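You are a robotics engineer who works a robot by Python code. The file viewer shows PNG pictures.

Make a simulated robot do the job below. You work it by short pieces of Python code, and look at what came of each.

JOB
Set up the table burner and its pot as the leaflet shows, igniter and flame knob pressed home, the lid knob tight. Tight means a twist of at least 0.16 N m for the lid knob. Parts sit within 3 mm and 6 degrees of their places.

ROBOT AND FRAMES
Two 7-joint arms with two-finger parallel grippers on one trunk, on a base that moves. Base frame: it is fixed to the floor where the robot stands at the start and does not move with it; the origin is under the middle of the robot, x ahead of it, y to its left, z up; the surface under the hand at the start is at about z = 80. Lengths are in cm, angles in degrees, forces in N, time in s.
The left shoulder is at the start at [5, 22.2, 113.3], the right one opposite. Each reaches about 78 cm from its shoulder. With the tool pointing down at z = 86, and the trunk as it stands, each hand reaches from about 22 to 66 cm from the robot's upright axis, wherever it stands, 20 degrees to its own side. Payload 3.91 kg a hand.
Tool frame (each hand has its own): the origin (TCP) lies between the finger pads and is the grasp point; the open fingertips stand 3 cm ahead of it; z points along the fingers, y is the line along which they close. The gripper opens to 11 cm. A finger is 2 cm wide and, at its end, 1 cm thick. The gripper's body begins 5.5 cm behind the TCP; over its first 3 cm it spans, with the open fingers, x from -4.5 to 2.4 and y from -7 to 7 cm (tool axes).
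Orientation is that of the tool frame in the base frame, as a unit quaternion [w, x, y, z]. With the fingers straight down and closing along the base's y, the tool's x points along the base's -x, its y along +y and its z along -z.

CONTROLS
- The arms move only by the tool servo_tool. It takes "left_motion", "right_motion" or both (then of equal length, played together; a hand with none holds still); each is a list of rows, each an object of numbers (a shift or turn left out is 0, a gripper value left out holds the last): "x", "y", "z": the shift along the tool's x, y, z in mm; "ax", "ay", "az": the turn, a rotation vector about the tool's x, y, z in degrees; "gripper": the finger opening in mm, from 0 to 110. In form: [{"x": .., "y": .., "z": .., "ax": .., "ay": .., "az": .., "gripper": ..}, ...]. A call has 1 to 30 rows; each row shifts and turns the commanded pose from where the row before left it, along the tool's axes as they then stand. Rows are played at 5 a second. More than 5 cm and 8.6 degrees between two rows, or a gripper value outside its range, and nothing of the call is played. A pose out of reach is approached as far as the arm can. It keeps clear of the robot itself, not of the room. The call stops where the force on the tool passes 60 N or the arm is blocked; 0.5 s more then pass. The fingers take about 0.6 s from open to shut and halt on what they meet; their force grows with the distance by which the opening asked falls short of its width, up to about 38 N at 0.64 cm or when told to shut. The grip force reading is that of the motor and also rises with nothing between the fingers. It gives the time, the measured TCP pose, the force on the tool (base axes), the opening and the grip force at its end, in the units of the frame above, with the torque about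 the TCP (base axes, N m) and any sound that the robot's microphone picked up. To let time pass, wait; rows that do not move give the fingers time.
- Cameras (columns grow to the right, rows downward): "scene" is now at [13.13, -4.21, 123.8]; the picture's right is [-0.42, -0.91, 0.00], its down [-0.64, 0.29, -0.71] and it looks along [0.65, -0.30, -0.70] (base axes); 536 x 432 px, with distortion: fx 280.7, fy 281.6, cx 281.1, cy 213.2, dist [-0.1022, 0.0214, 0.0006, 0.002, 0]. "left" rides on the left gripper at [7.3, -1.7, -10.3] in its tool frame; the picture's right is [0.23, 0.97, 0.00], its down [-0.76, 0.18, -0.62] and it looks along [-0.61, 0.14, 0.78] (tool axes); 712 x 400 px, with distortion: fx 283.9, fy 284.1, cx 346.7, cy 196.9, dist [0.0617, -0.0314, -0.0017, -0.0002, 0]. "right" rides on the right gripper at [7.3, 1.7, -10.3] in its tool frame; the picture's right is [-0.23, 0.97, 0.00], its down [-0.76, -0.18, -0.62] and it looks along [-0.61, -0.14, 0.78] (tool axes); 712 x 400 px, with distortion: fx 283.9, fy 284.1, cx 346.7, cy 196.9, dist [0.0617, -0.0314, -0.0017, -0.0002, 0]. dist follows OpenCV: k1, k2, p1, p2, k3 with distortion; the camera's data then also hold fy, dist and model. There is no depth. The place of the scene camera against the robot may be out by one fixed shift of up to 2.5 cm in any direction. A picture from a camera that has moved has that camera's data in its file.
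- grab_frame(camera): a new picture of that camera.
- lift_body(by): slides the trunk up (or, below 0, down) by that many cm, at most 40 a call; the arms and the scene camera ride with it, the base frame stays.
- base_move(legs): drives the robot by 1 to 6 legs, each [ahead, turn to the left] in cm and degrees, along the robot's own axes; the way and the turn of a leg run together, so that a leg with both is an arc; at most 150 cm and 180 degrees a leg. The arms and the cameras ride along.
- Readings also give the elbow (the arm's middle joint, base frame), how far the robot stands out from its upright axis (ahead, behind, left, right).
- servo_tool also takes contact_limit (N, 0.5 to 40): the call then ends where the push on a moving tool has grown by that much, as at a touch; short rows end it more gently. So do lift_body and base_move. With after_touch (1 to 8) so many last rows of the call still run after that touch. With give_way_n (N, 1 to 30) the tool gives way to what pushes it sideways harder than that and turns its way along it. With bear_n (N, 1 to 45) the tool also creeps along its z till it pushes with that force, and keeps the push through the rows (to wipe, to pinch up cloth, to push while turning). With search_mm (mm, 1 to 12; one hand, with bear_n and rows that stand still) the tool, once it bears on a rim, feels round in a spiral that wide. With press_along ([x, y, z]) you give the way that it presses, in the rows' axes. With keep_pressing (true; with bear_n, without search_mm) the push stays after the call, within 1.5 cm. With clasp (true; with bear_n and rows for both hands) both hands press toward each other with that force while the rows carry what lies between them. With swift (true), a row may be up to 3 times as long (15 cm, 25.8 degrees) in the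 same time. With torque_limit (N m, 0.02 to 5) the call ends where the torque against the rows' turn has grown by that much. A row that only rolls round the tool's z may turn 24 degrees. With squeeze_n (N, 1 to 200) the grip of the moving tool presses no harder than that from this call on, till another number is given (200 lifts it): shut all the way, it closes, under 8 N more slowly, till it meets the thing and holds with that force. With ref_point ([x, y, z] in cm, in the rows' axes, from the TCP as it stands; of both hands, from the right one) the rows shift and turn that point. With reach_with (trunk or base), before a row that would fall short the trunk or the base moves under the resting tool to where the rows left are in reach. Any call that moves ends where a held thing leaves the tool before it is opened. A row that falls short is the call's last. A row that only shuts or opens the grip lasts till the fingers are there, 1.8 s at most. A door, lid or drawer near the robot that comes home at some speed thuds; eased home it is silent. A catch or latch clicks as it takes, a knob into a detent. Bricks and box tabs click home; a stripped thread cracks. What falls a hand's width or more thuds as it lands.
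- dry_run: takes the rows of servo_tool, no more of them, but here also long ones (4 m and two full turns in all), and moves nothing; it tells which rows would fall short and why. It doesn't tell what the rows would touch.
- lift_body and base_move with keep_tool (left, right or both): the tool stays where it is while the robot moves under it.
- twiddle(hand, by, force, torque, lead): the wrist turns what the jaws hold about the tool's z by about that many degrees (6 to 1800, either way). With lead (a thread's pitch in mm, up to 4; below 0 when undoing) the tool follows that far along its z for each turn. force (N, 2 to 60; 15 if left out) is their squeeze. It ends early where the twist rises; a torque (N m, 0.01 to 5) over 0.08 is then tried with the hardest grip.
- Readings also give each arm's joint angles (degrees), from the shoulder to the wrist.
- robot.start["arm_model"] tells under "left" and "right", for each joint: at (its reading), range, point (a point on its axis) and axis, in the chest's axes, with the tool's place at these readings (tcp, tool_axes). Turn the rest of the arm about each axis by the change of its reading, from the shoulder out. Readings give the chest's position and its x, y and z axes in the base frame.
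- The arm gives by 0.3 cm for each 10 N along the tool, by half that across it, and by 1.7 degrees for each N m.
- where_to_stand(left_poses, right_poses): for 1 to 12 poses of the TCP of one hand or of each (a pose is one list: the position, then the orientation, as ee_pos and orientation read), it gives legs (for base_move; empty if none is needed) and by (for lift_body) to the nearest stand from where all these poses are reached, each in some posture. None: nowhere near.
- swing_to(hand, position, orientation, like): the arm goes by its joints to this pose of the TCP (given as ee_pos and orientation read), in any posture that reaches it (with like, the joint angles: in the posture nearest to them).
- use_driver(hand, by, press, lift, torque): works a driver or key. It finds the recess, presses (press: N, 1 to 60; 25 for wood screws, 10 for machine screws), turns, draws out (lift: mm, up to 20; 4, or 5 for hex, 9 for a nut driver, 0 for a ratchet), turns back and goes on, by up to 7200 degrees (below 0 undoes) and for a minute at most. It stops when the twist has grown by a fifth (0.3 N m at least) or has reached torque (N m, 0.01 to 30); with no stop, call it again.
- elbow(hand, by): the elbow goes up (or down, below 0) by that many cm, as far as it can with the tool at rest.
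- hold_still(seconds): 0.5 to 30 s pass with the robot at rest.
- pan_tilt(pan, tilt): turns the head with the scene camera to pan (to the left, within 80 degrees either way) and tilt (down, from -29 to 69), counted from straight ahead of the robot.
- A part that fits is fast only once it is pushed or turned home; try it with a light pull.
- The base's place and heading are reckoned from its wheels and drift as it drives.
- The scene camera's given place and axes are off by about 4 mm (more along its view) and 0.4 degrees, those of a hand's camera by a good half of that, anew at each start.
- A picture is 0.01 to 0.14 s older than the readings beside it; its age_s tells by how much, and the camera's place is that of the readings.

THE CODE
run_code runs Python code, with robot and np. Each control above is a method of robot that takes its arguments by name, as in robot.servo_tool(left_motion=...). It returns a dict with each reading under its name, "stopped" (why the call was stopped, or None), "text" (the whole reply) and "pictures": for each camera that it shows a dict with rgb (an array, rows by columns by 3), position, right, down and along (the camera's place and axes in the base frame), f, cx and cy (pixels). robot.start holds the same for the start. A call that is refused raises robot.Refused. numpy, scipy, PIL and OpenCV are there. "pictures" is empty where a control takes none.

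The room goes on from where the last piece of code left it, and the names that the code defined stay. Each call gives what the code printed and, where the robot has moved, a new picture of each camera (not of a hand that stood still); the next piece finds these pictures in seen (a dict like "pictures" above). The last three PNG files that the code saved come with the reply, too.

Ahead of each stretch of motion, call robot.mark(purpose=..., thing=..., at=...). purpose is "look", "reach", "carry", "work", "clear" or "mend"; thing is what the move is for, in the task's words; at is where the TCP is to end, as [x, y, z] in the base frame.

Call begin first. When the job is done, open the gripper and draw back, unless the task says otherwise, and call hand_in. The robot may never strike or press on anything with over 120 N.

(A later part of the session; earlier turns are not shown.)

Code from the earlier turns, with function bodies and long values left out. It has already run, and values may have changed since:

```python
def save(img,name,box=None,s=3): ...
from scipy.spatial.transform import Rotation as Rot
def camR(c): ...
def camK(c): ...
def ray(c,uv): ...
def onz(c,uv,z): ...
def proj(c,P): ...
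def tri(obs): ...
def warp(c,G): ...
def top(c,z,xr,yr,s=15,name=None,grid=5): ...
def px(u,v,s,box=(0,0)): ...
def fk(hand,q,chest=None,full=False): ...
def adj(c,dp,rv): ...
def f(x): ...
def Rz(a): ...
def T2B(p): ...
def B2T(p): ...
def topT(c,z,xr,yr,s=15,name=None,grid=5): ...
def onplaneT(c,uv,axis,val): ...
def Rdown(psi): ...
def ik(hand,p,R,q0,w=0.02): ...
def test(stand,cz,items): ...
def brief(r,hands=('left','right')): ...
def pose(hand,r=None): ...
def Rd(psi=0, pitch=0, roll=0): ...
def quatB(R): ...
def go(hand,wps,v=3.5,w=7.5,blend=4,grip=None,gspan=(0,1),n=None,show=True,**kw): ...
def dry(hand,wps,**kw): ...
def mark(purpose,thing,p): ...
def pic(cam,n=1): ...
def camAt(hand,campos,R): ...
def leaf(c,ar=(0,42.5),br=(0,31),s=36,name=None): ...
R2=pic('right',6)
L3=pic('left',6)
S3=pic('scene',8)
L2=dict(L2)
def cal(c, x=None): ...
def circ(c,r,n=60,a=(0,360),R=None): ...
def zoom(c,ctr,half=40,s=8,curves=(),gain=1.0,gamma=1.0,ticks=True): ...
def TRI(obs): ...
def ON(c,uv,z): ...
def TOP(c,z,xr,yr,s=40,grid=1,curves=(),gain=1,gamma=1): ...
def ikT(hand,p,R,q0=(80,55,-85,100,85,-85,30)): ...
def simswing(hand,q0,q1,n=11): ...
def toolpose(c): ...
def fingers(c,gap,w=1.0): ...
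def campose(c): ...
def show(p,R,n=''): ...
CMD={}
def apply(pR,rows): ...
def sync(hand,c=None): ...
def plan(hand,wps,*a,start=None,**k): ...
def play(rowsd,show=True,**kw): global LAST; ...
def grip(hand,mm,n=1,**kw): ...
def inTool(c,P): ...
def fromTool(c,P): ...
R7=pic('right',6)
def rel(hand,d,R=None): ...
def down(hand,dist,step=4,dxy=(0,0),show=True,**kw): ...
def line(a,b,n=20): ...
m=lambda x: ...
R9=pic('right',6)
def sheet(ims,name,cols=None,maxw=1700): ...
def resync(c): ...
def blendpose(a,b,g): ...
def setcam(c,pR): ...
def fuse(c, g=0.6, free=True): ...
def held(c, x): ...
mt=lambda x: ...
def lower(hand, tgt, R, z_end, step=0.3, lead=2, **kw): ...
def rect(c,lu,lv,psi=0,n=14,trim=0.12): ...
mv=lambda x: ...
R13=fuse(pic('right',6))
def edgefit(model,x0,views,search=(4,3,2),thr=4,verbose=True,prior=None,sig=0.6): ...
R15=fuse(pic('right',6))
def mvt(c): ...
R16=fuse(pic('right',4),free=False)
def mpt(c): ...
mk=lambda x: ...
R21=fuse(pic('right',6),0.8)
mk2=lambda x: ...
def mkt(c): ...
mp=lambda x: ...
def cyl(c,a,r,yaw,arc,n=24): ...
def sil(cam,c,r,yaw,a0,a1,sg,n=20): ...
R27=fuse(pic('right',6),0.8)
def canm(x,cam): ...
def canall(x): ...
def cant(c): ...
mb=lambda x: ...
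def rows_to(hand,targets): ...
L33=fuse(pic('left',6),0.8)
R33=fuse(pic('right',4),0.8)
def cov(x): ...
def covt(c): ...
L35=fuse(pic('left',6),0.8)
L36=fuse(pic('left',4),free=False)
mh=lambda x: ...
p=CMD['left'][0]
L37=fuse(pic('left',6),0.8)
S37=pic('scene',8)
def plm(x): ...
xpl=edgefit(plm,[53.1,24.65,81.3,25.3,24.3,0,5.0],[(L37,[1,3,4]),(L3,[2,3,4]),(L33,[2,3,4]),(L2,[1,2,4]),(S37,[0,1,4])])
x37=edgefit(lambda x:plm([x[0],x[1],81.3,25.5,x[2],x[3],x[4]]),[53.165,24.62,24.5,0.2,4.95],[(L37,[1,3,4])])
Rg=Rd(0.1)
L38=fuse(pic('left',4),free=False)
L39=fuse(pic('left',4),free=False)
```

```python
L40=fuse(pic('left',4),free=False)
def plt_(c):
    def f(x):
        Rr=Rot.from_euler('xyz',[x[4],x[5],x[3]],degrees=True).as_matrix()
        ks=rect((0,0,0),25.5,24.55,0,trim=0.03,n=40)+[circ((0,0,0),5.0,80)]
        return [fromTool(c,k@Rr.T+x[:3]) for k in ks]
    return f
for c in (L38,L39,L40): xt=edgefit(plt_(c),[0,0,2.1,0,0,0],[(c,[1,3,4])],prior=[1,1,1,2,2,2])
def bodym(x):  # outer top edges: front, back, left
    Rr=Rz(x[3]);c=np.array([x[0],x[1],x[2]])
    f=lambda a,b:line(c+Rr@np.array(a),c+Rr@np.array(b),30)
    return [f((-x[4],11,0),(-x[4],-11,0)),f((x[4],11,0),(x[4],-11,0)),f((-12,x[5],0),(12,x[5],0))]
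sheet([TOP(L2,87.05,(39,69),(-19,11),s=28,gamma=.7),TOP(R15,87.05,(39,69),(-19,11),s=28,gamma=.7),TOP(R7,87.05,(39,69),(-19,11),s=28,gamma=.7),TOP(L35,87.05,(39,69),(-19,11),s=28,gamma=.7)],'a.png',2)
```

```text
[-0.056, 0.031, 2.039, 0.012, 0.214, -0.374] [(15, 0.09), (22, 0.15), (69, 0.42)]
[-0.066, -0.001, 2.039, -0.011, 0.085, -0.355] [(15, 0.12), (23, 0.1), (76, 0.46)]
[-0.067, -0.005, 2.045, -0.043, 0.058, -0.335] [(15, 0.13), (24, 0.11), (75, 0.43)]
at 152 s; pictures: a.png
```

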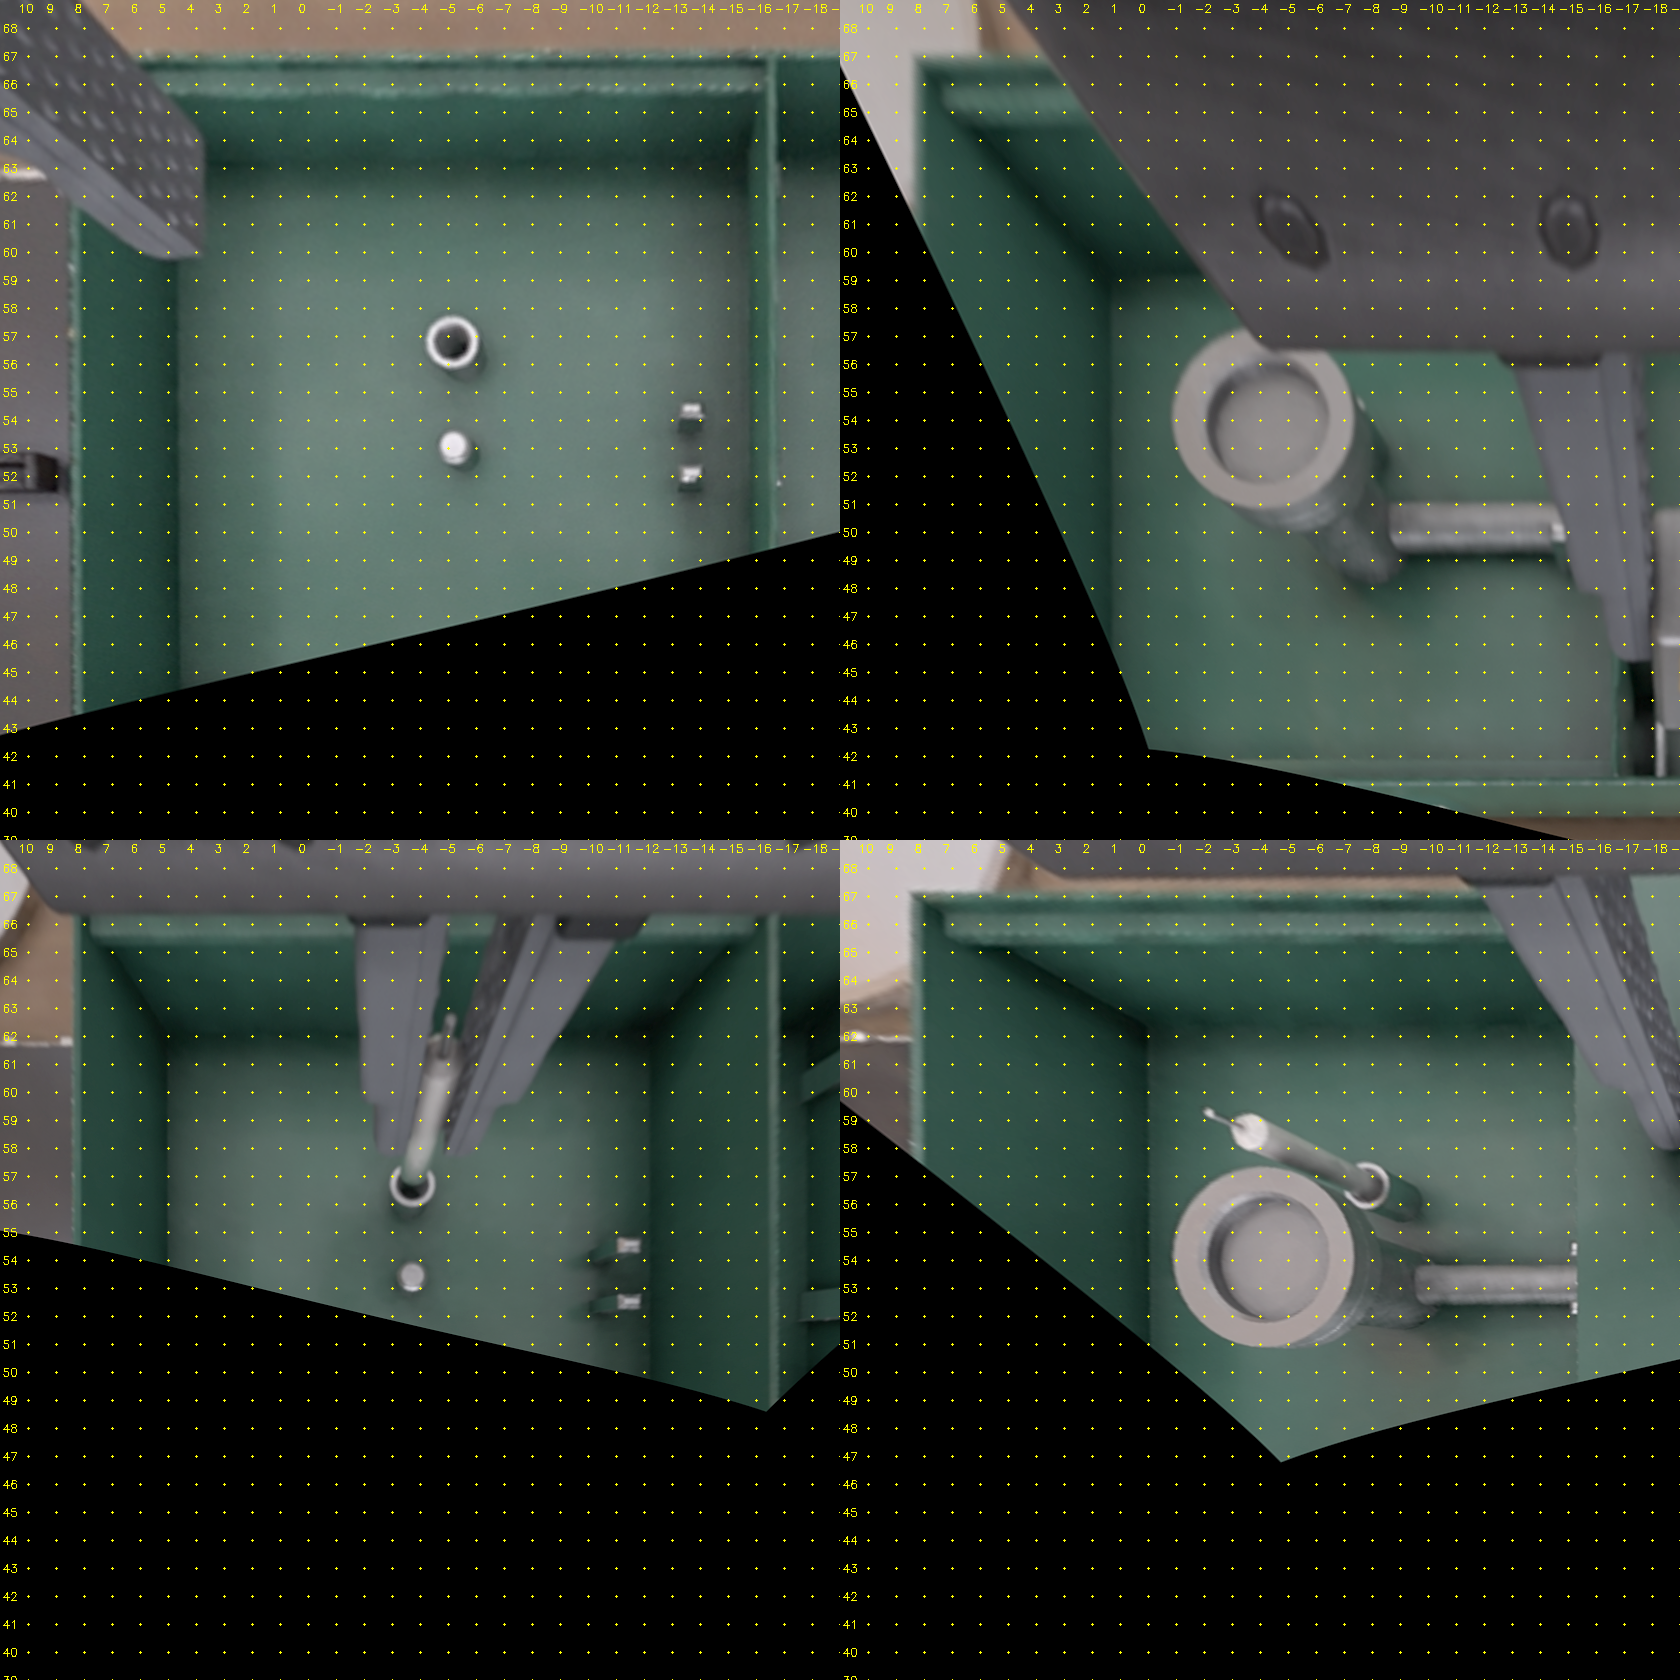

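```python
p=CMD['left'][0]
CMD['left']=blendpose(CMD['left'],campose(L40),0.7)
wps=[((p[0],p[1],94),None),((54.05,-4.2,94),Rd(0.3)),((54.05,-4.2,91.5),Rd(0.3))]
go('left',wps,v=3,blend=3.5)
L41=fuse(pic('left',6),0.8);S41=pic('scene',8);show(*campose(L41))
xt=edgefit(plt_(L41),xt,[(L41,[1,3,4])],prior=[1,1,1,2,2,2]);pc=fromTool(L41,xt[:3]);print('plate centre',pc)
xb=edgefit(lambda x:[circ(x[:3],3.28,60),circ(x[:3],2.38,60)],[54.15,-4.2,86.8],[(L41,None)],prior=[1,1,.2])
op=rect((54.1,-4.25,86.9),25.6,24.5,0.3,trim=0,n=30)
sheet([zoom(L41,(356,130),(356,130),2.3,op,gamma=.7),zoom(S41,(245,210),(110,95),5,plt_(L41)(xt)[:4],gamma=.7)],'a.png',1)
```

```text
t=157.6 stopped=None
 left T=[53.76 -4.06 91.45] psi=0.3 z=[0.004, -0.001, -1.0] F=[ 0.42  1.13 -4.5 ] M=[ 0.04 -0.02  0.01] gap=8.34 gf=0.0 q=[80, 25, -85, 103, 82, -93, 77]
  | left joints allow a turn about the tool's z of: [250.0, -100.0]
  cmd-meas [ 0.29 -0.14  0.05] [ 0.07  0.25 -0.02]
 [53.797, -4.038, 91.479] psi 0.32 z [0.0029, -0.0012, -1.0]
[-0.07, 0.031, 2.057, 0.048, 0.288, -0.372] [(14, 0.11), (24, 0.24), (73, 0.32)]
plate centre [53.87 -4.01 89.42]
[54.289, -4.069, 86.699] [(60, 0.11), (59, 0.17)]
at 169 s; pictures: scene, left, a.png
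```

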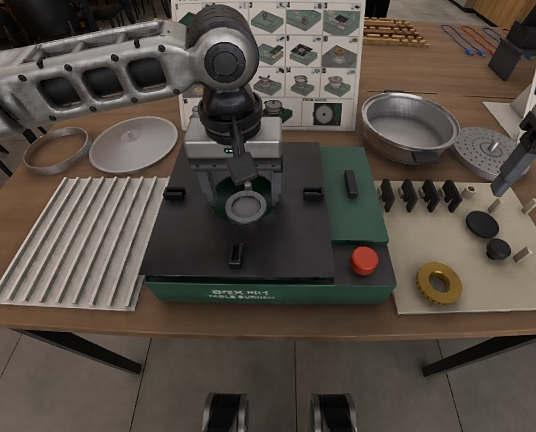

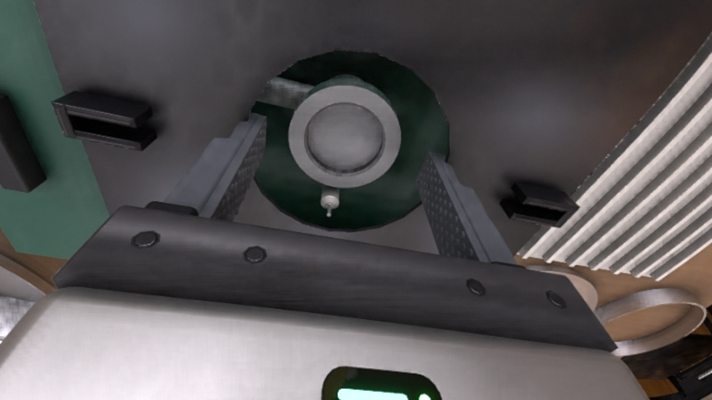

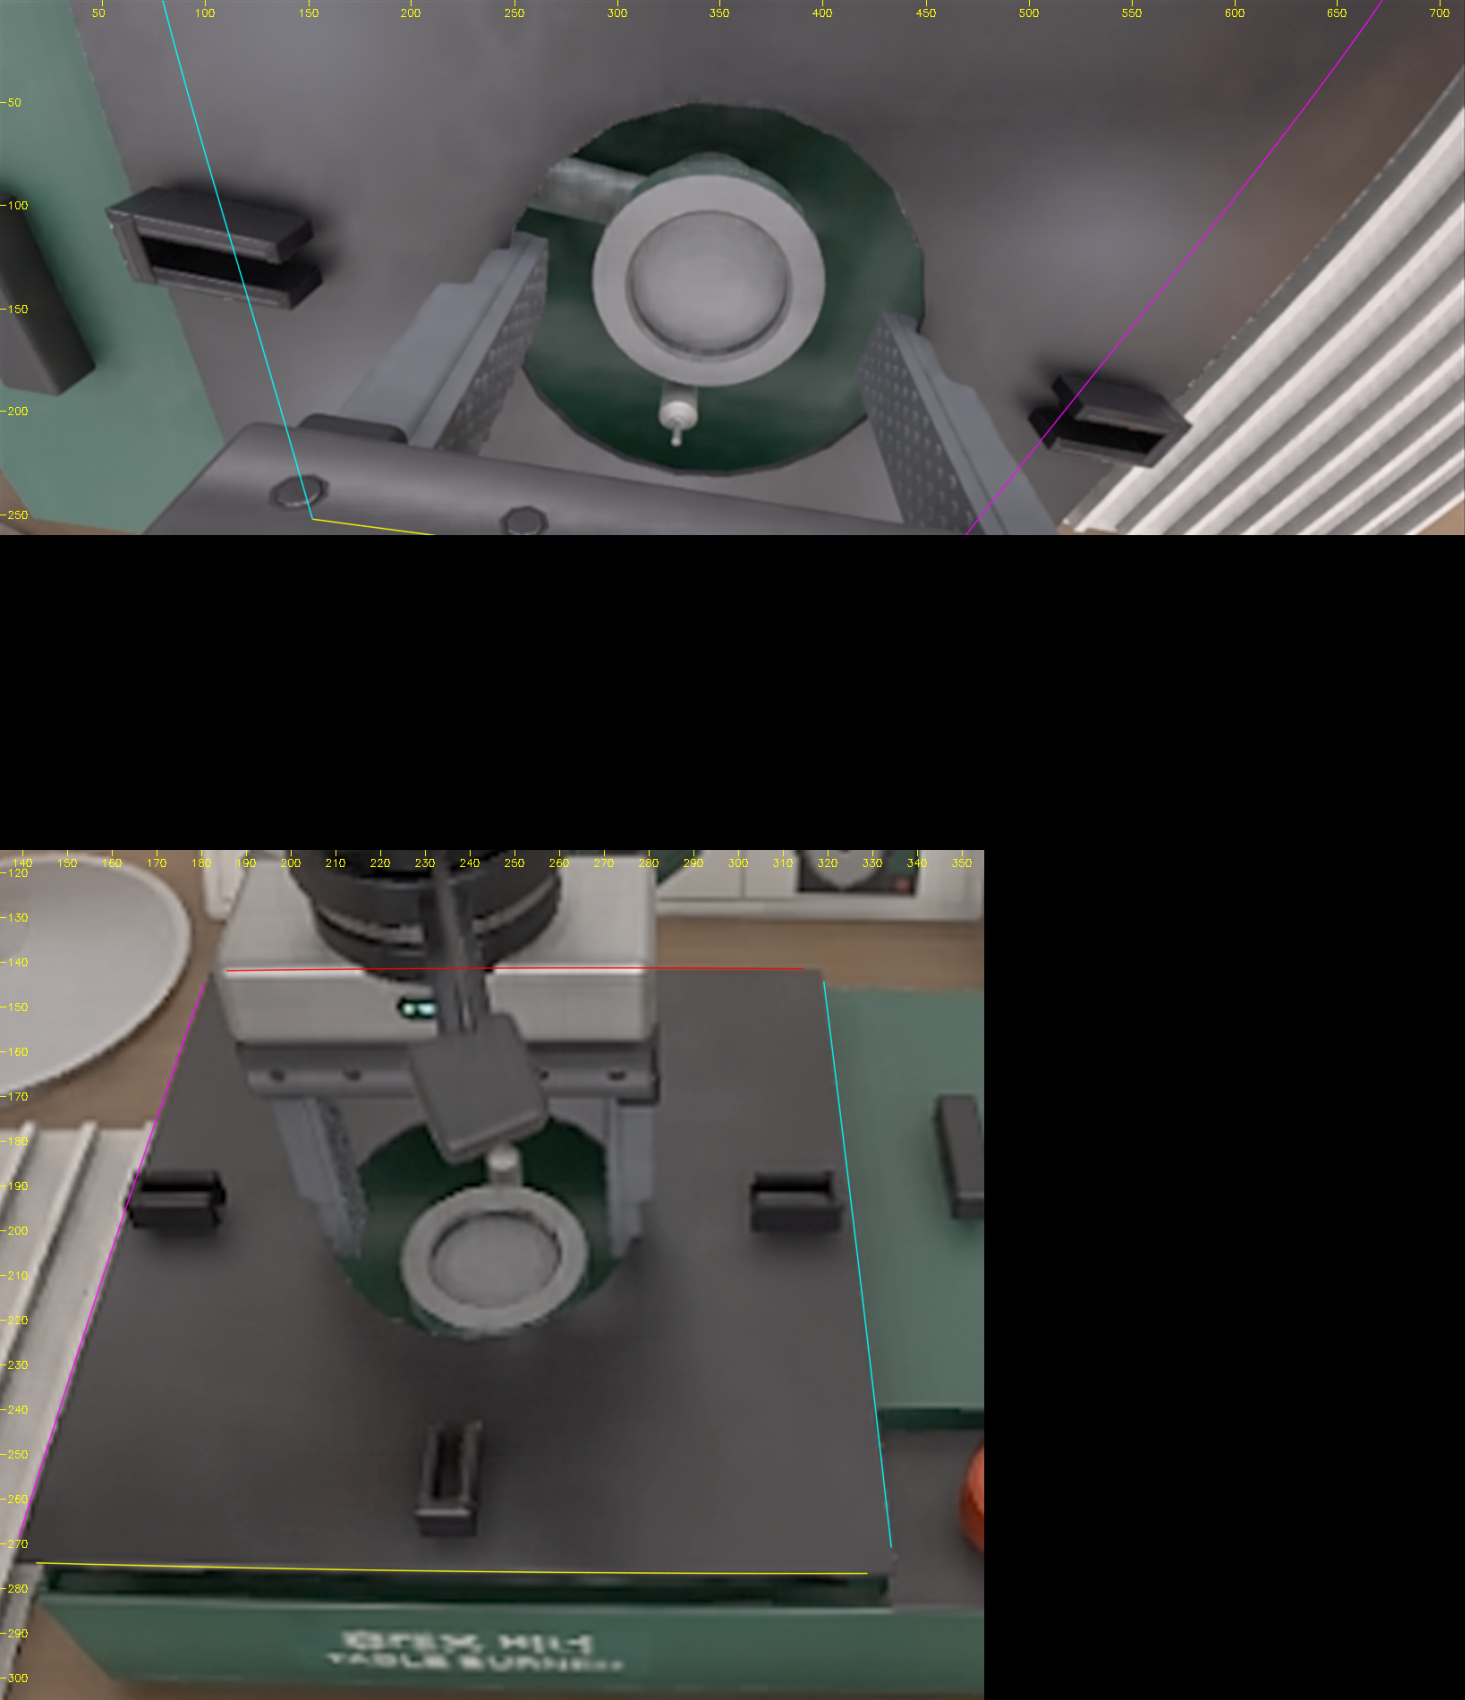

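```python
a=edgefit(lambda x:rect([x[0],x[1],89.55],x[2],x[3],x[4],trim=0.03,n=40),[53.87,-4.0,25.4,24.3,0.3],[(S41,[0,1,3])],prior=[1,1,.05,1,2],search=(2,1.5))
b=edgefit(lambda x:[np.array([x[0],-4.2,87.05])+line((0,11,0),(0,-11,0),40)@Rz(x[1]).T],[41.1,0.3],[(S41,None)],search=(1.5,1))
c_=edgefit(lambda x:[np.array([54,x[0],87.05])+line((-12,0,0),(12,0,0),40)@Rz(x[1]).T],[8.2,0.3],[(S37,None)],search=(1.5,1))
d_=edgefit(lambda x:[circ(x[:2].tolist()+[86.9],3.28,60)],[54.15,-4.2],[(S41,None)])
```

```text
[53.649, -4.087, 25.4, 24.368, 0.462] [(39, 0.18), (40, 0.21), (40, 0.1)]
[41.148, 0.247] [(40, 0.1)]
[8.145, 0.661] [(40, 0.15)]
[54.174, -4.108] [(60, 0.29)]
at 169 s; pictures: none, as the robot has not moved
```

```python
p,R=CMD['left'];show(p,R)
lower('left',(p[0]+0.42,p[1]-0.03),Rot.from_euler('z',-0.15,degrees=True).as_matrix()@R,88.0,step=0.22,lead=3,contact_limit=7)
L42=fuse(pic('left',4),free=False);S42=pic('scene',6);show(*campose(L42))
xt=edgefit(plt_(L42),xt,[(L42,[1,3,4])],prior=[1,1,1,2,2,2]);pc=fromTool(L42,xt[:3]);print('plate centre',pc)
xb=edgefit(lambda x:[circ(x[:3],3.28,60),circ(x[:3],2.38,60)],[54.25,-4.1,86.7],[(L42,None)],prior=[1,1,.2])
sheet([zoom(L42,(356,130),(356,130),2.3,gamma=.7),zoom(S42,(245,220),(117,85),7,gamma=.7)],'a.png',1)
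```

```text
[53.825, -4.056, 91.481] psi 0.32 z [0.0026, -0.0011, -1.0]
t=174.4 stopped=stopped in row 16 (left hand): the force on the tool changed by as much as was asked; the commanded pose now lies on the row's line, as far along as the tool got
 left T=[54.27 -4.12 88.69] psi=0.3 z=[-0.001, 0.004, -1.0] F=[-4.22 -0.46  0.8 ] M=[0.   0.   0.08] gap=8.34 gf=0.1 q=[78, 24, -86, 101, 79, -91, 76]
  | left joints allow a turn about the tool's z of: [240.0, -100.0]
  | stopped in row 16 (left hand): the force on the tool changed by as much as was asked; the commanded pose now lies on the row's line, as far along as the tool got
  cmd-meas [0. 0. 0.] [0. 0. 0.]
 [54.225, -4.192, 88.686] psi 0.28 z [-0.002, 0.0039, -1.0]
[-0.067, 0.022, 2.053, 0.082, 0.16, -0.45] [(13, 0.21), (24, 0.08), (76, 0.32)]
plate centre [54.29 -4.16 86.63]
[54.237, -4.119, 86.818] [(60, 0.13), (60, 0.14)]
at 183 s; pictures: scene, left, a.png
```

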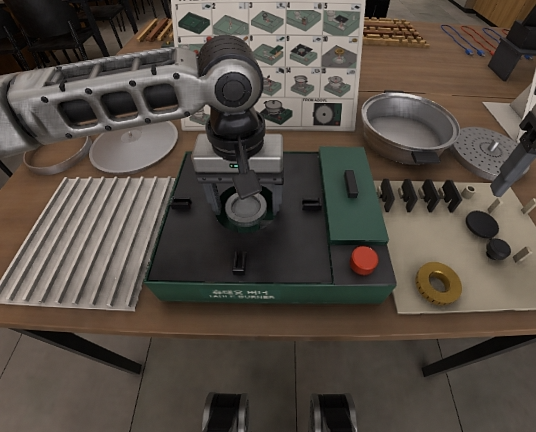

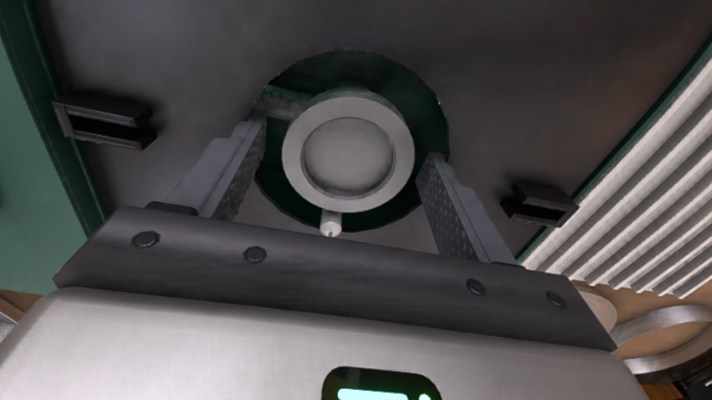

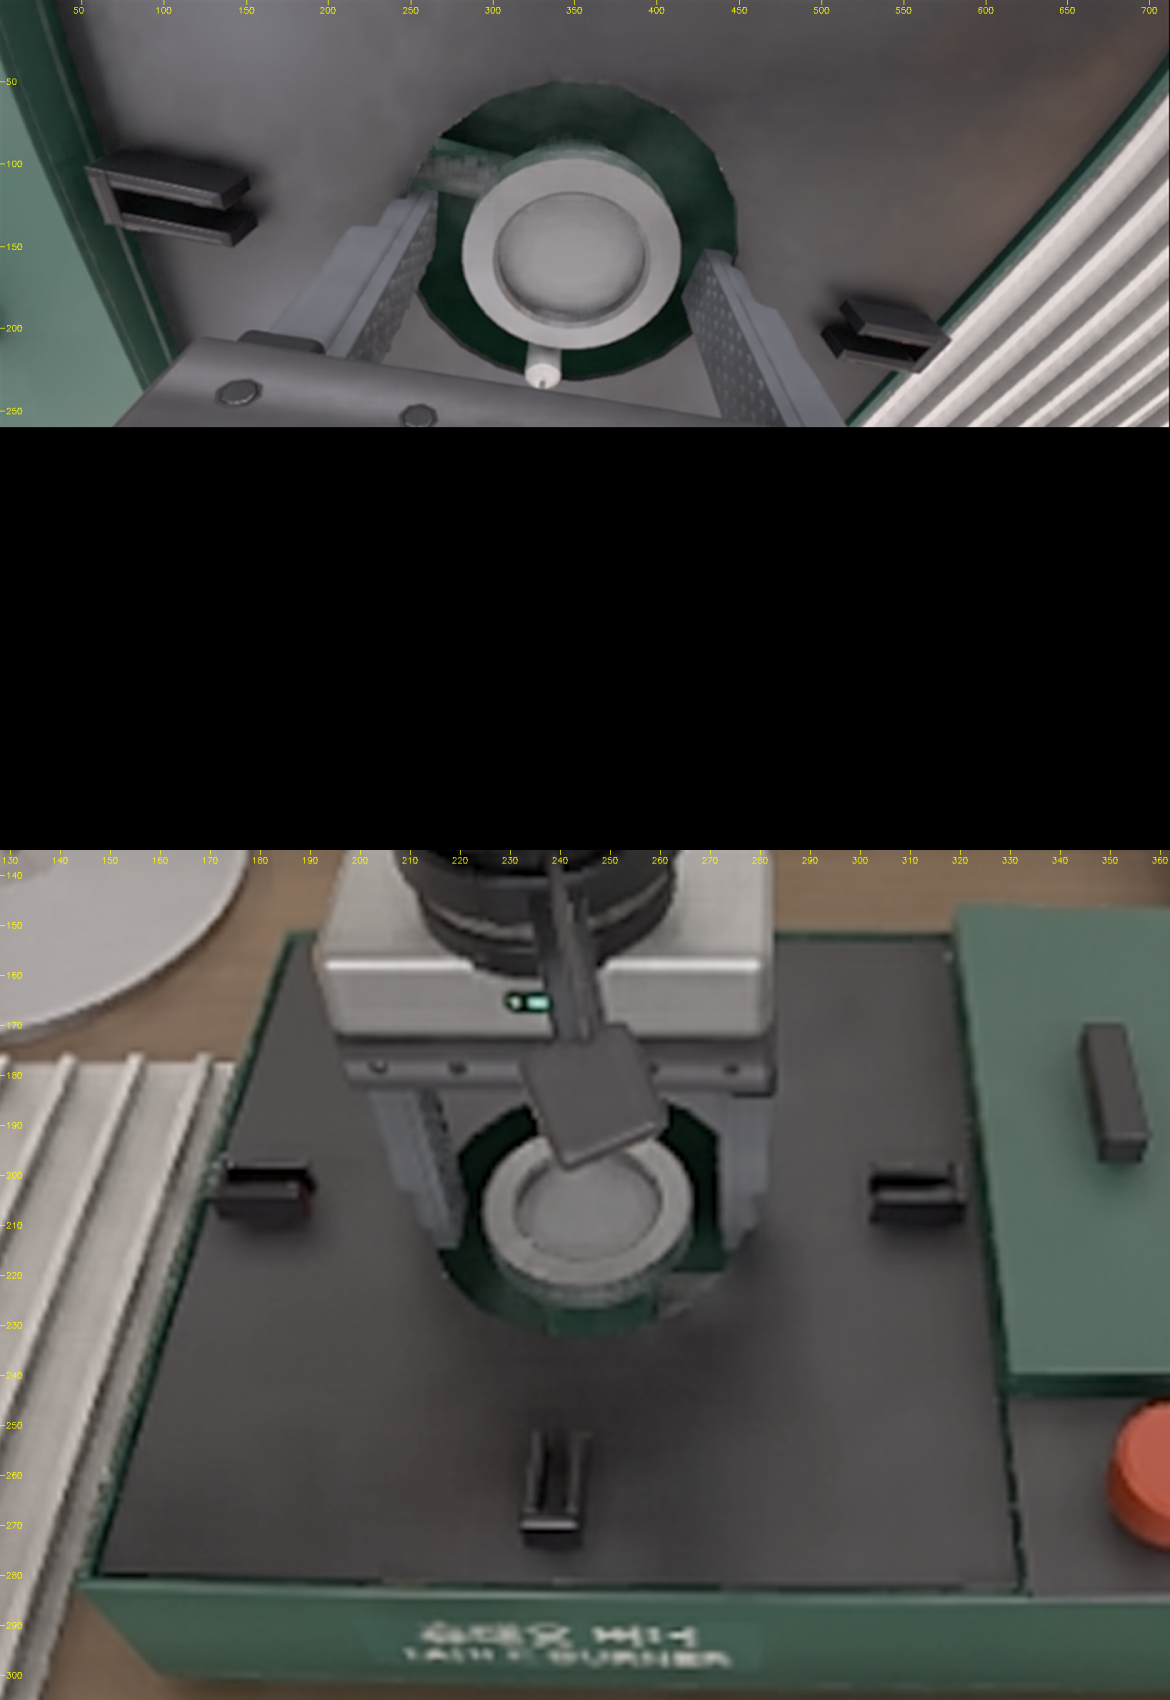

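```python
b0=TRI([(R13,(537,64)),(S3,(441,280))]);print(b0)
xr=edgefit(lambda x:[circ(x[:3],x[3],40,(-90,90)),circ(x[:3],x[3],40,(-170,10))],[*b0[0],3.45],[(R13,[0]),(R15,[0]),(R16,[1]),(S3,[1])])
CMD['left']=campose(L42)
mark('clear','top plate',(60,32,98))
play({'left':[{'x':0.8,'gripper':74},{'x':0},{'x':0}]},show=False)
p=CMD['left'][0]
rl=plan('left',[((p[0],p[1],96),Rd(0)),((60,32,98),Rd(0))],v=3.2,blend=4,grip=30,gspan=(0.4,1))
rr=plan('right',[((xr[0],xr[1],96),Rd(0)),((xr[0],xr[1],89),Rd(0))],v=2.5,blend=4,grip=84)
mark('reach','flame ring',(xr[0],xr[1],84.2))
play({'left':rl,'right':rr})
R43=fuse(pic('right',6),0.8);L43=fuse(pic('left',6),0.8);S43=pic('scene',8);show(*campose(R43))
sheet([zoom(R43,(345,115),(84,70),5,[circ(xr[:3],xr[3])],gamma=.8),zoom(R16,(140,160),(84,70),5,[circ(xr[:3],xr[3])],gamma=.8)],'a.png',2)
```

```text
(array([ 43.45, -33.83,  82.61]), [[0.2, 3.0], [0.2, 1.3]])
[43.588, -33.885, 82.434, 3.346] [(40, 0.07), (40, 0.12), (39, 1.67), (40, 0.59)]
t=188.8 stopped=None
 left T=[60.11 32.22 97.67] psi=-0.3 z=[0.005, -0.005, -1.0] F=[ 0.15 -0.37  0.  ] M=[ 0.02 -0.03  0.01] gap=3.02 gf=0.0 q=[82, 64, -74, 82, 86, -98, 16]
 right T=[ 43.45 -33.84  88.98] psi=-0.0 z=[0.0, 0.0, -1.0] F=[ 0.47 -1.21  0.9 ] M=[ 0.   -0.01  0.  ] gap=8.40 gf=0.1 q=[70, 70, -82, 135, -103, 87, -114]
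  | left joints allow a turn about the tool's z of: [180.0, -150.0]
  | right joints allow a turn about the tool's z of: [290.0, -50.0]
  cmd-meas [-0.11 -0.22  0.33] [0.3  0.29 0.26]
  cmd-meas [ 0.14 -0.05  0.02] [-0.   -0.    0.02]
 [43.52, -33.846, 88.93] psi -0.06 z [-0.0008, 0.0007, -1.0]
at 189 s; pictures: scene, right, left, a.png
```

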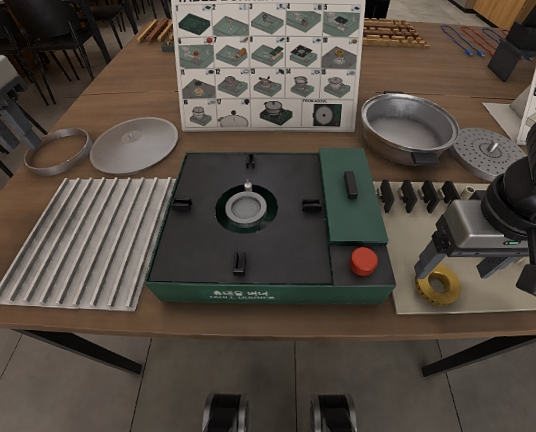

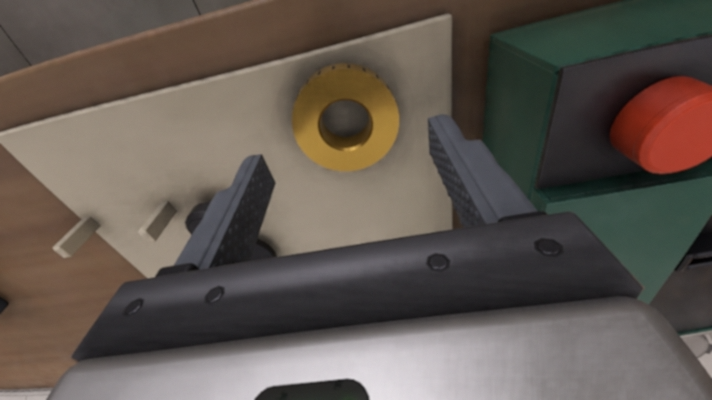

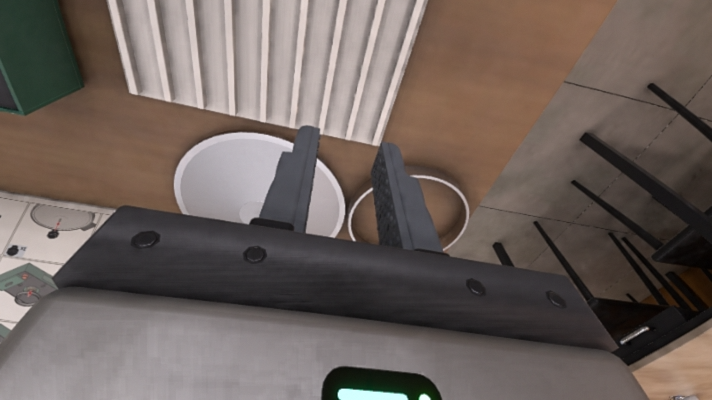

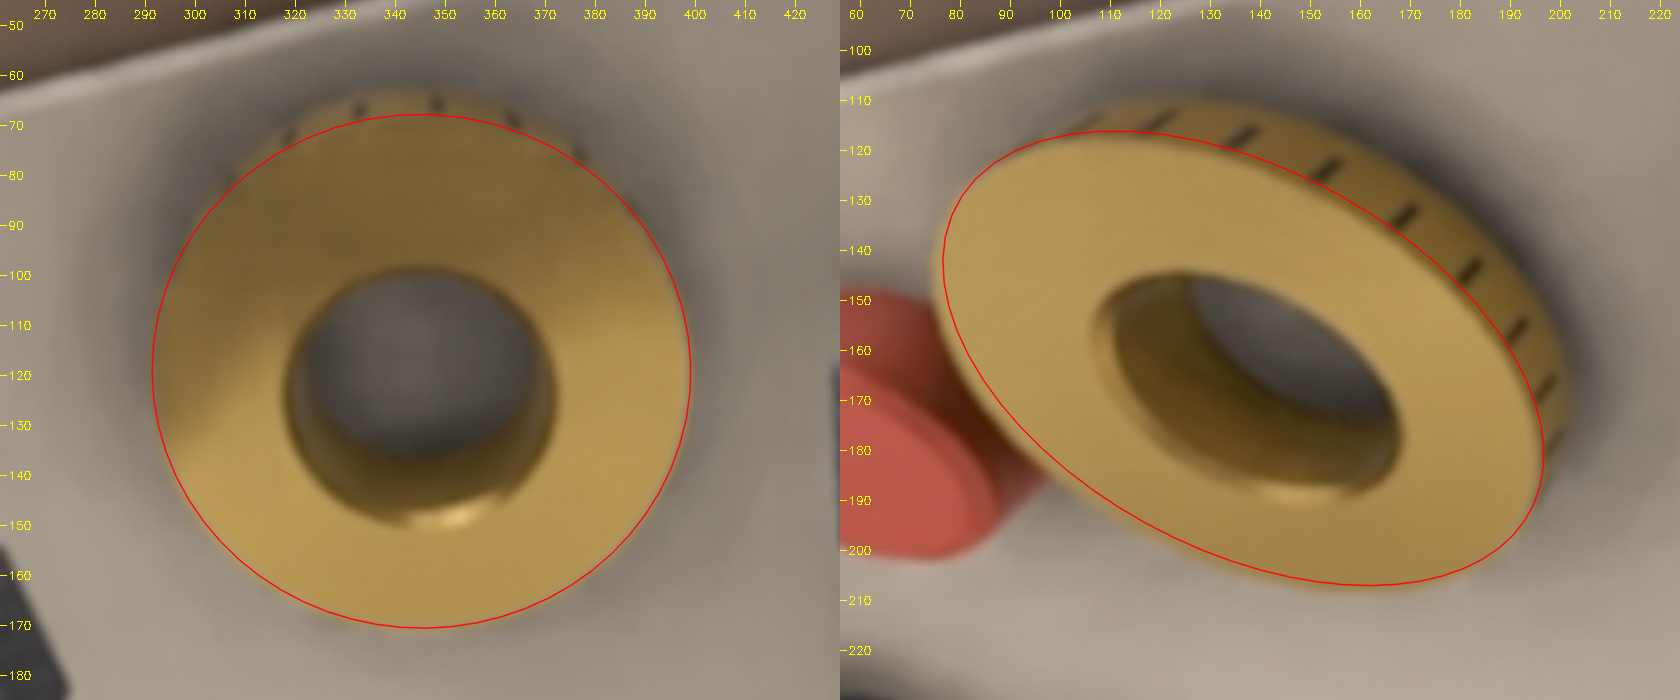

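```python
go('right',[((43.6,-33.88,86.5),Rd(0)),((43.6,-33.88,84.35),Rd(0))],v=2,contact_limit=5,show=False)
grip('right',0,squeeze_n=25)
R44=fuse(pic('right',4));show(*campose(R44))
mark('carry','flame ring',(54.15,-4.15,90.1))
p=CMD['right'][0]
go('right',[((p[0],p[1],96),None),((54.1,-4.15,96),Rd(0)),((54.1,-4.15,93.0),Rd(0))],blend=3.5,v=4)
R45=fuse(pic('right',6),0.8);S45=pic('scene',8);show(*campose(R45))
mr=lambda c:(lambda x:[fromTool(c,circ(x[:3],3.36,60,(70,290))),fromTool(c,circ(x[:3],x[3],60))])
xt=edgefit(mr(R45),[0,0,1.9,1.7],[(R45,None)],prior=[1,1,.15,1]);print(fromTool(R45,xt[:3]))
xh=edgefit(lambda x:[circ([x[0],x[1],86.75],5.0,60,(100,260))],[54.15,-4.15],[(R45,None)])
xb=edgefit(lambda x:[circ([x[0],x[1],86.9],3.28,30,(130,230))],[54.15,-4.15],[(R45,None)])
sheet([zoom(R45,(345,125),(105,88),4,mr(R45)(xt)+[circ([*xh,86.75],5.0),circ([*xb,86.9],3.28)],gamma=.8),zoom(S45,(245,200),(52,44),8,mr(R45)(xt),gamma=.8)],'a.png',2)
```

```text
t=192.2 stopped=None
 right T=[ 43.58 -33.84  84.34] psi=-0.0 z=[0.0, 0.0, -1.0] F=[-0.25  0.65 -0.5 ] M=[-0.    0.01 -0.01] gap=6.62 gf=22.5 q=[64, 68, -86, 132, -111, 82, -115]
  | right joints allow a turn about the tool's z of: [290.0, -60.0]
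  cmd-meas [ 0.02 -0.04  0.01] [ 0.   -0.    0.02]
 [43.584, -33.929, 84.3] psi -0.04 z [-0.0013, 0.0001, -1.0]
t=195.5 stopped=None
 right T=[54.1  -4.09 93.35] psi=-0.0 z=[0.0, 0.0, -1.0] F=[ 0.24 -0.34  0.  ] M=[-0.02  0.    0.  ] gap=6.62 gf=22.4 q=[83, 4, -83, 86, -97, 96, -98]
  | right joints allow a turn about the tool's z of: [270.0, -70.0]
  cmd-meas [-0.   -0.06 -0.35] [ 0.   -0.    0.02]
 [54.128, -4.095, 93.339] psi -0.02 z [-0.0009, 0.0006, -1.0]
[-0.052, -0.009, 1.907, 1.733] [(60, 0.11), (60, 0.09)]
[54.18 -4.1  91.43]
[54.283, -4.162] [(52, 0.38)]
[54.262, -4.193] [(30, 0.13)]
at 195 s; pictures: scene, right, a.png
```

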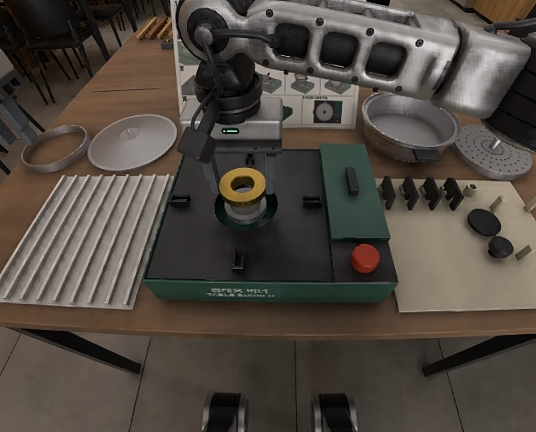

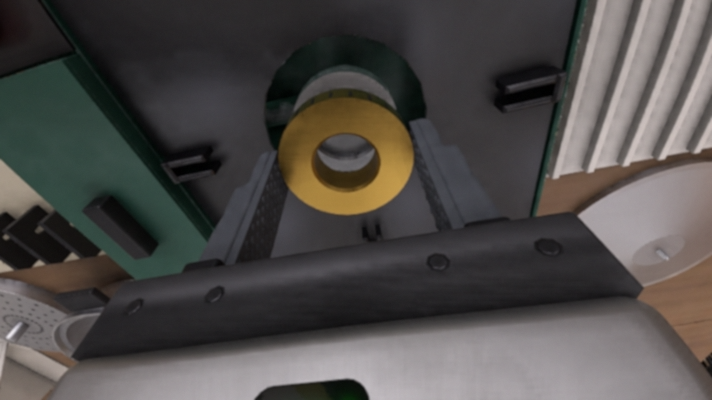

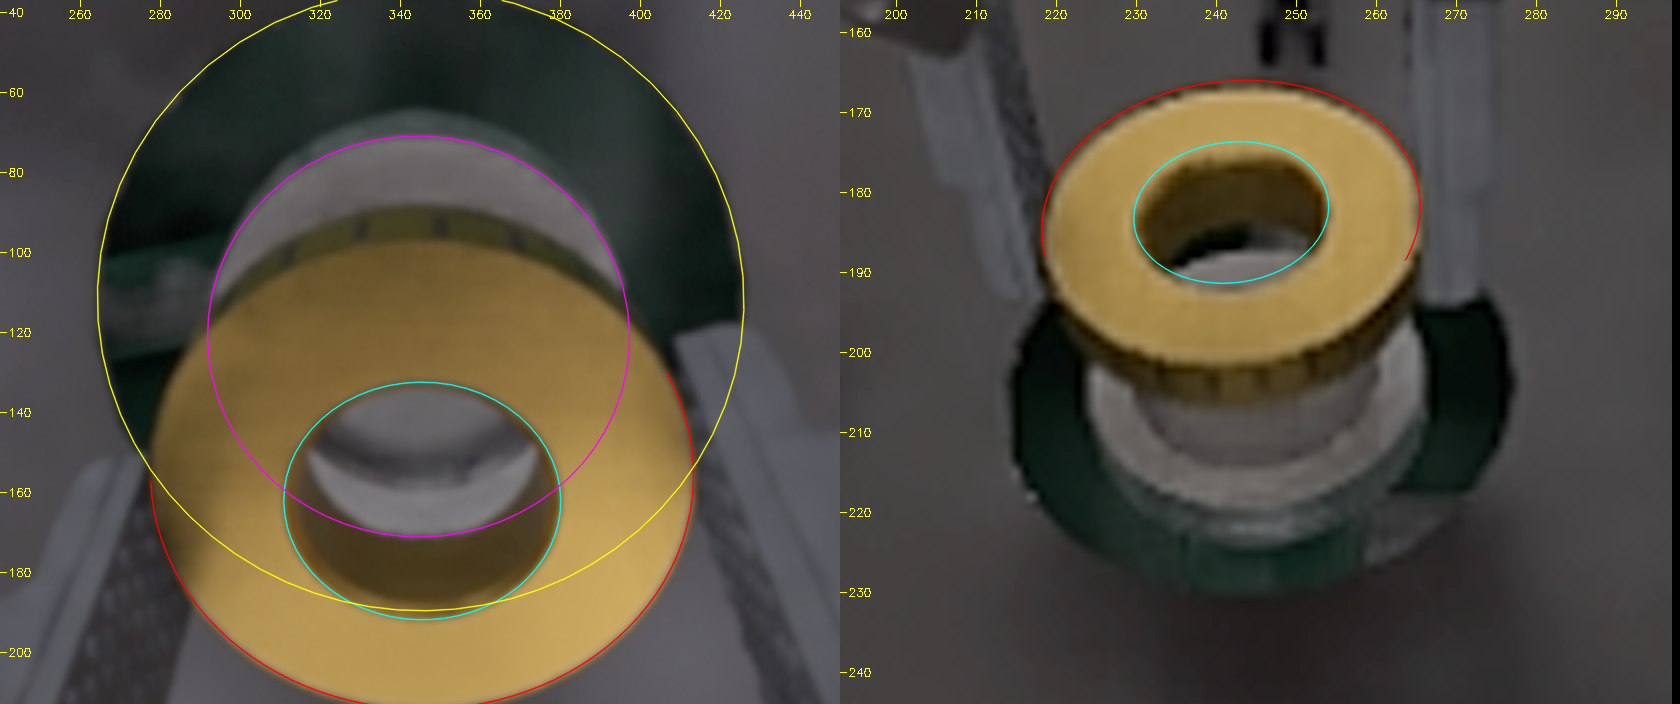

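```python
p,R=CMD['right']
lower('right',(p[0]+0.05,p[1]-0.08),Rd(0),89.3,step=0.28,contact_limit=5)
R46=fuse(pic('right',3),free=False);show(*campose(R46))
c0=TRI([(R33,(327,139.5)),(S3,(484,222))]);print(c0)
xcap=edgefit(lambda x:[circ(x[:3],x[3],40,(-90,90)),circ(x[:3],x[3],40,(-170,10)),circ(x[:3],x[3],40,(100,260))],[*c0[0],2.9],[(R33,[0]),(R2,[0]),(R9,[1]),(S3,[1]),(R27,[2])])
sheet([zoom(R33,(315,120),(70,60),6,[circ(xcap[:3],xcap[3])],gamma=.6),zoom(R21,(510,170),(70,60),6,[circ(xcap[:3],xcap[3])],gamma=.6)],'a.png',2)
```

```text
t=198.5 stopped=stopped in row 13 (right hand): the force on the tool changed by as much as was asked; the commanded pose now lies on the row's line, as far along as the tool got
 right T=[54.02 -4.3  90.4 ] psi=-0.3 z=[0.008, 0.001, -1.0] F=[0.05 0.98 0.8 ] M=[-0.02 -0.04  0.02] gap=6.62 gf=22.3 q=[80, 5, -86, 86, -100, 93, -99]
  | right joints allow a turn about the tool's z of: [280.0, -70.0]
  | stopped in row 13 (right hand): the force on the tool changed by as much as was asked; the commanded pose now lies on the row's line, as far along as the tool got
  cmd-meas [0. 0. 0.] [0. 0. 0.]
 [54.112, -4.266, 90.373] psi -0.19 z [0.0076, 0.0002, -1.0]
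(array([ 54.65, -46.01,  82.26]), [[0.8, 0.8], [0.3, 0.6]])
[55.085, -46.407, 81.644, 2.881] [(40, 0.26), (40, 0.26), (40, 0.19), (40, 0.3), (40, 0.65)]
at 199 s; pictures: scene, right, a.png
```

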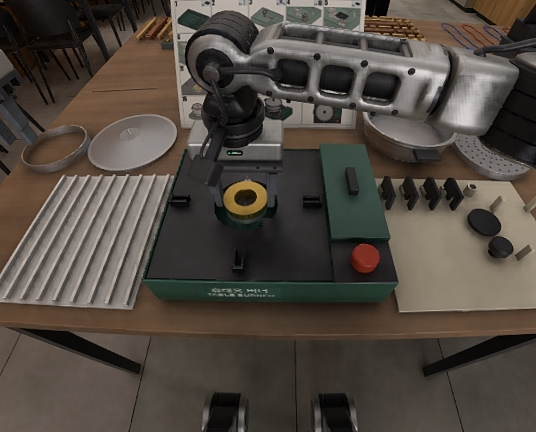

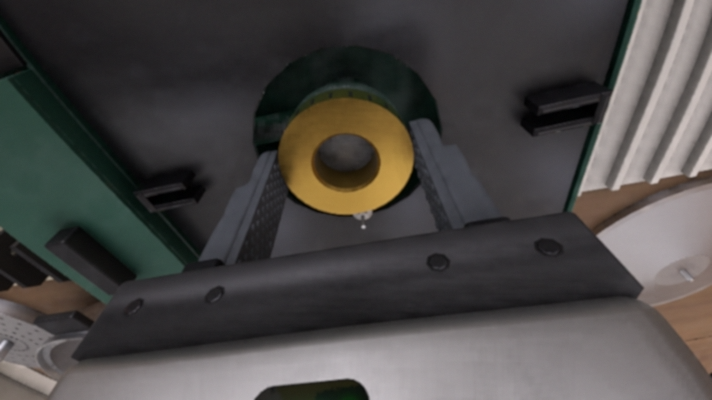

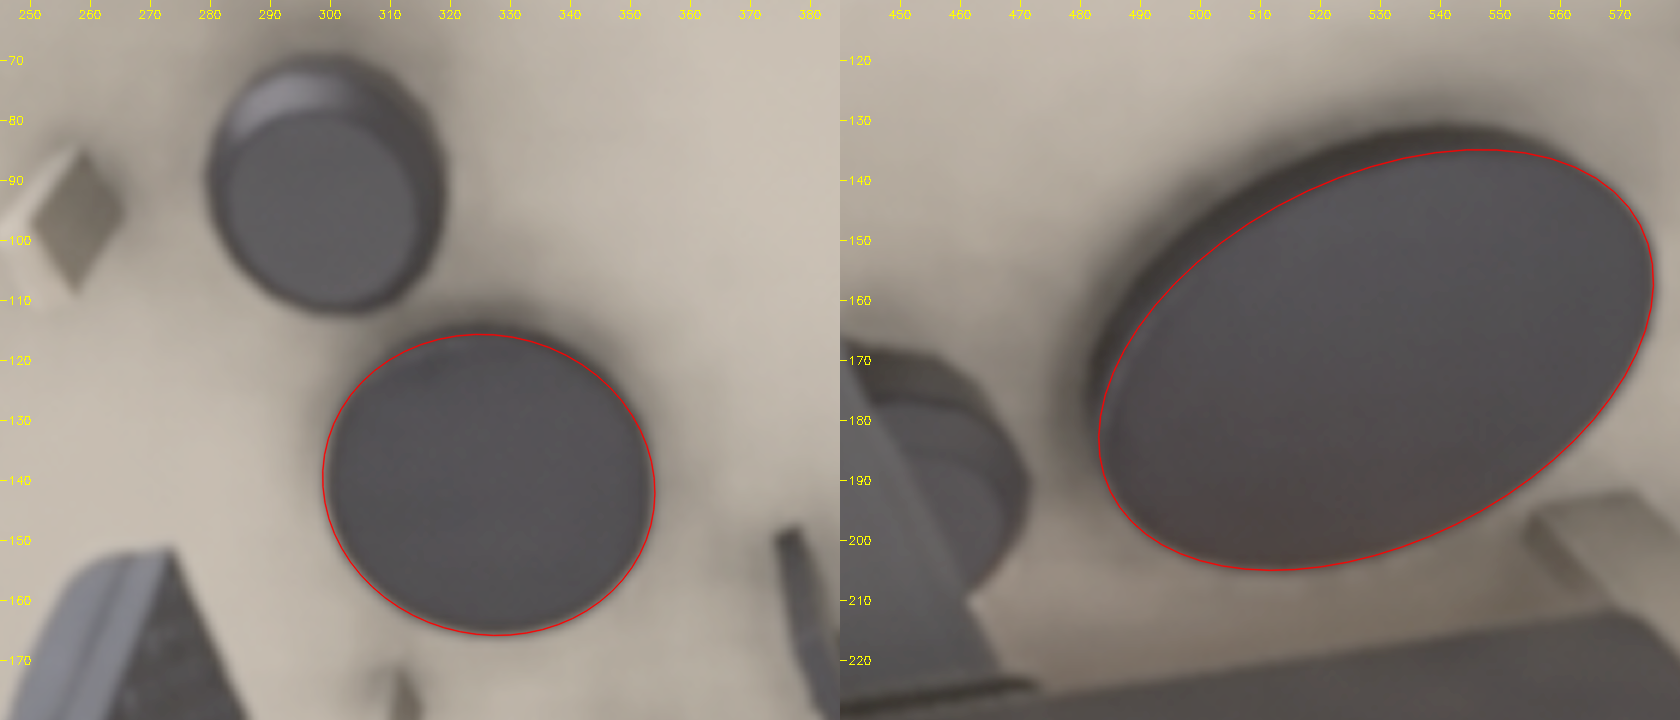

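```python
xband=edgefit(lambda x:[circ([xr[0],xr[1],x[0]],3.36,30,(95,175)),circ([xr[0],xr[1],x[1]],3.36,30,(95,175))],[82.45,81.2],[(R16,None)],search=(3,2))
CMD['right']=campose(R46)
mark('clear','flame ring',(54.1,-4.2,95))
play({'right':[{'gripper':76},{'x':0}]},show=False)
R47=fuse(pic('right',4),free=False);S47=pic('scene',8)
for c in (R46,R47):
    x=edgefit(mr(c),[0,0,1.9,1.73],[(c,None)],prior=[1,1,.5,.01]);print(fromTool(c,x[:3]))
sheet([zoom(R47,(345,135),(105,88),4,gamma=.8),zoom(S47,(245,200),(52,44),8,gamma=.8)],'a.png',2)
```

```text
[82.638, 81.479] [(30, 0.15), (29, 0.12)]
[-0.063, -0.009, 1.914, 1.727] [(60, 0.17), (60, 0.08)]
[54.19 -4.27 88.46]
[-0.044, -0.052, 1.87, 1.722] [(60, 0.1), (60, 0.07)]
[54.16 -4.27 88.5 ]
at 199 s; pictures: scene, right, a.png
```

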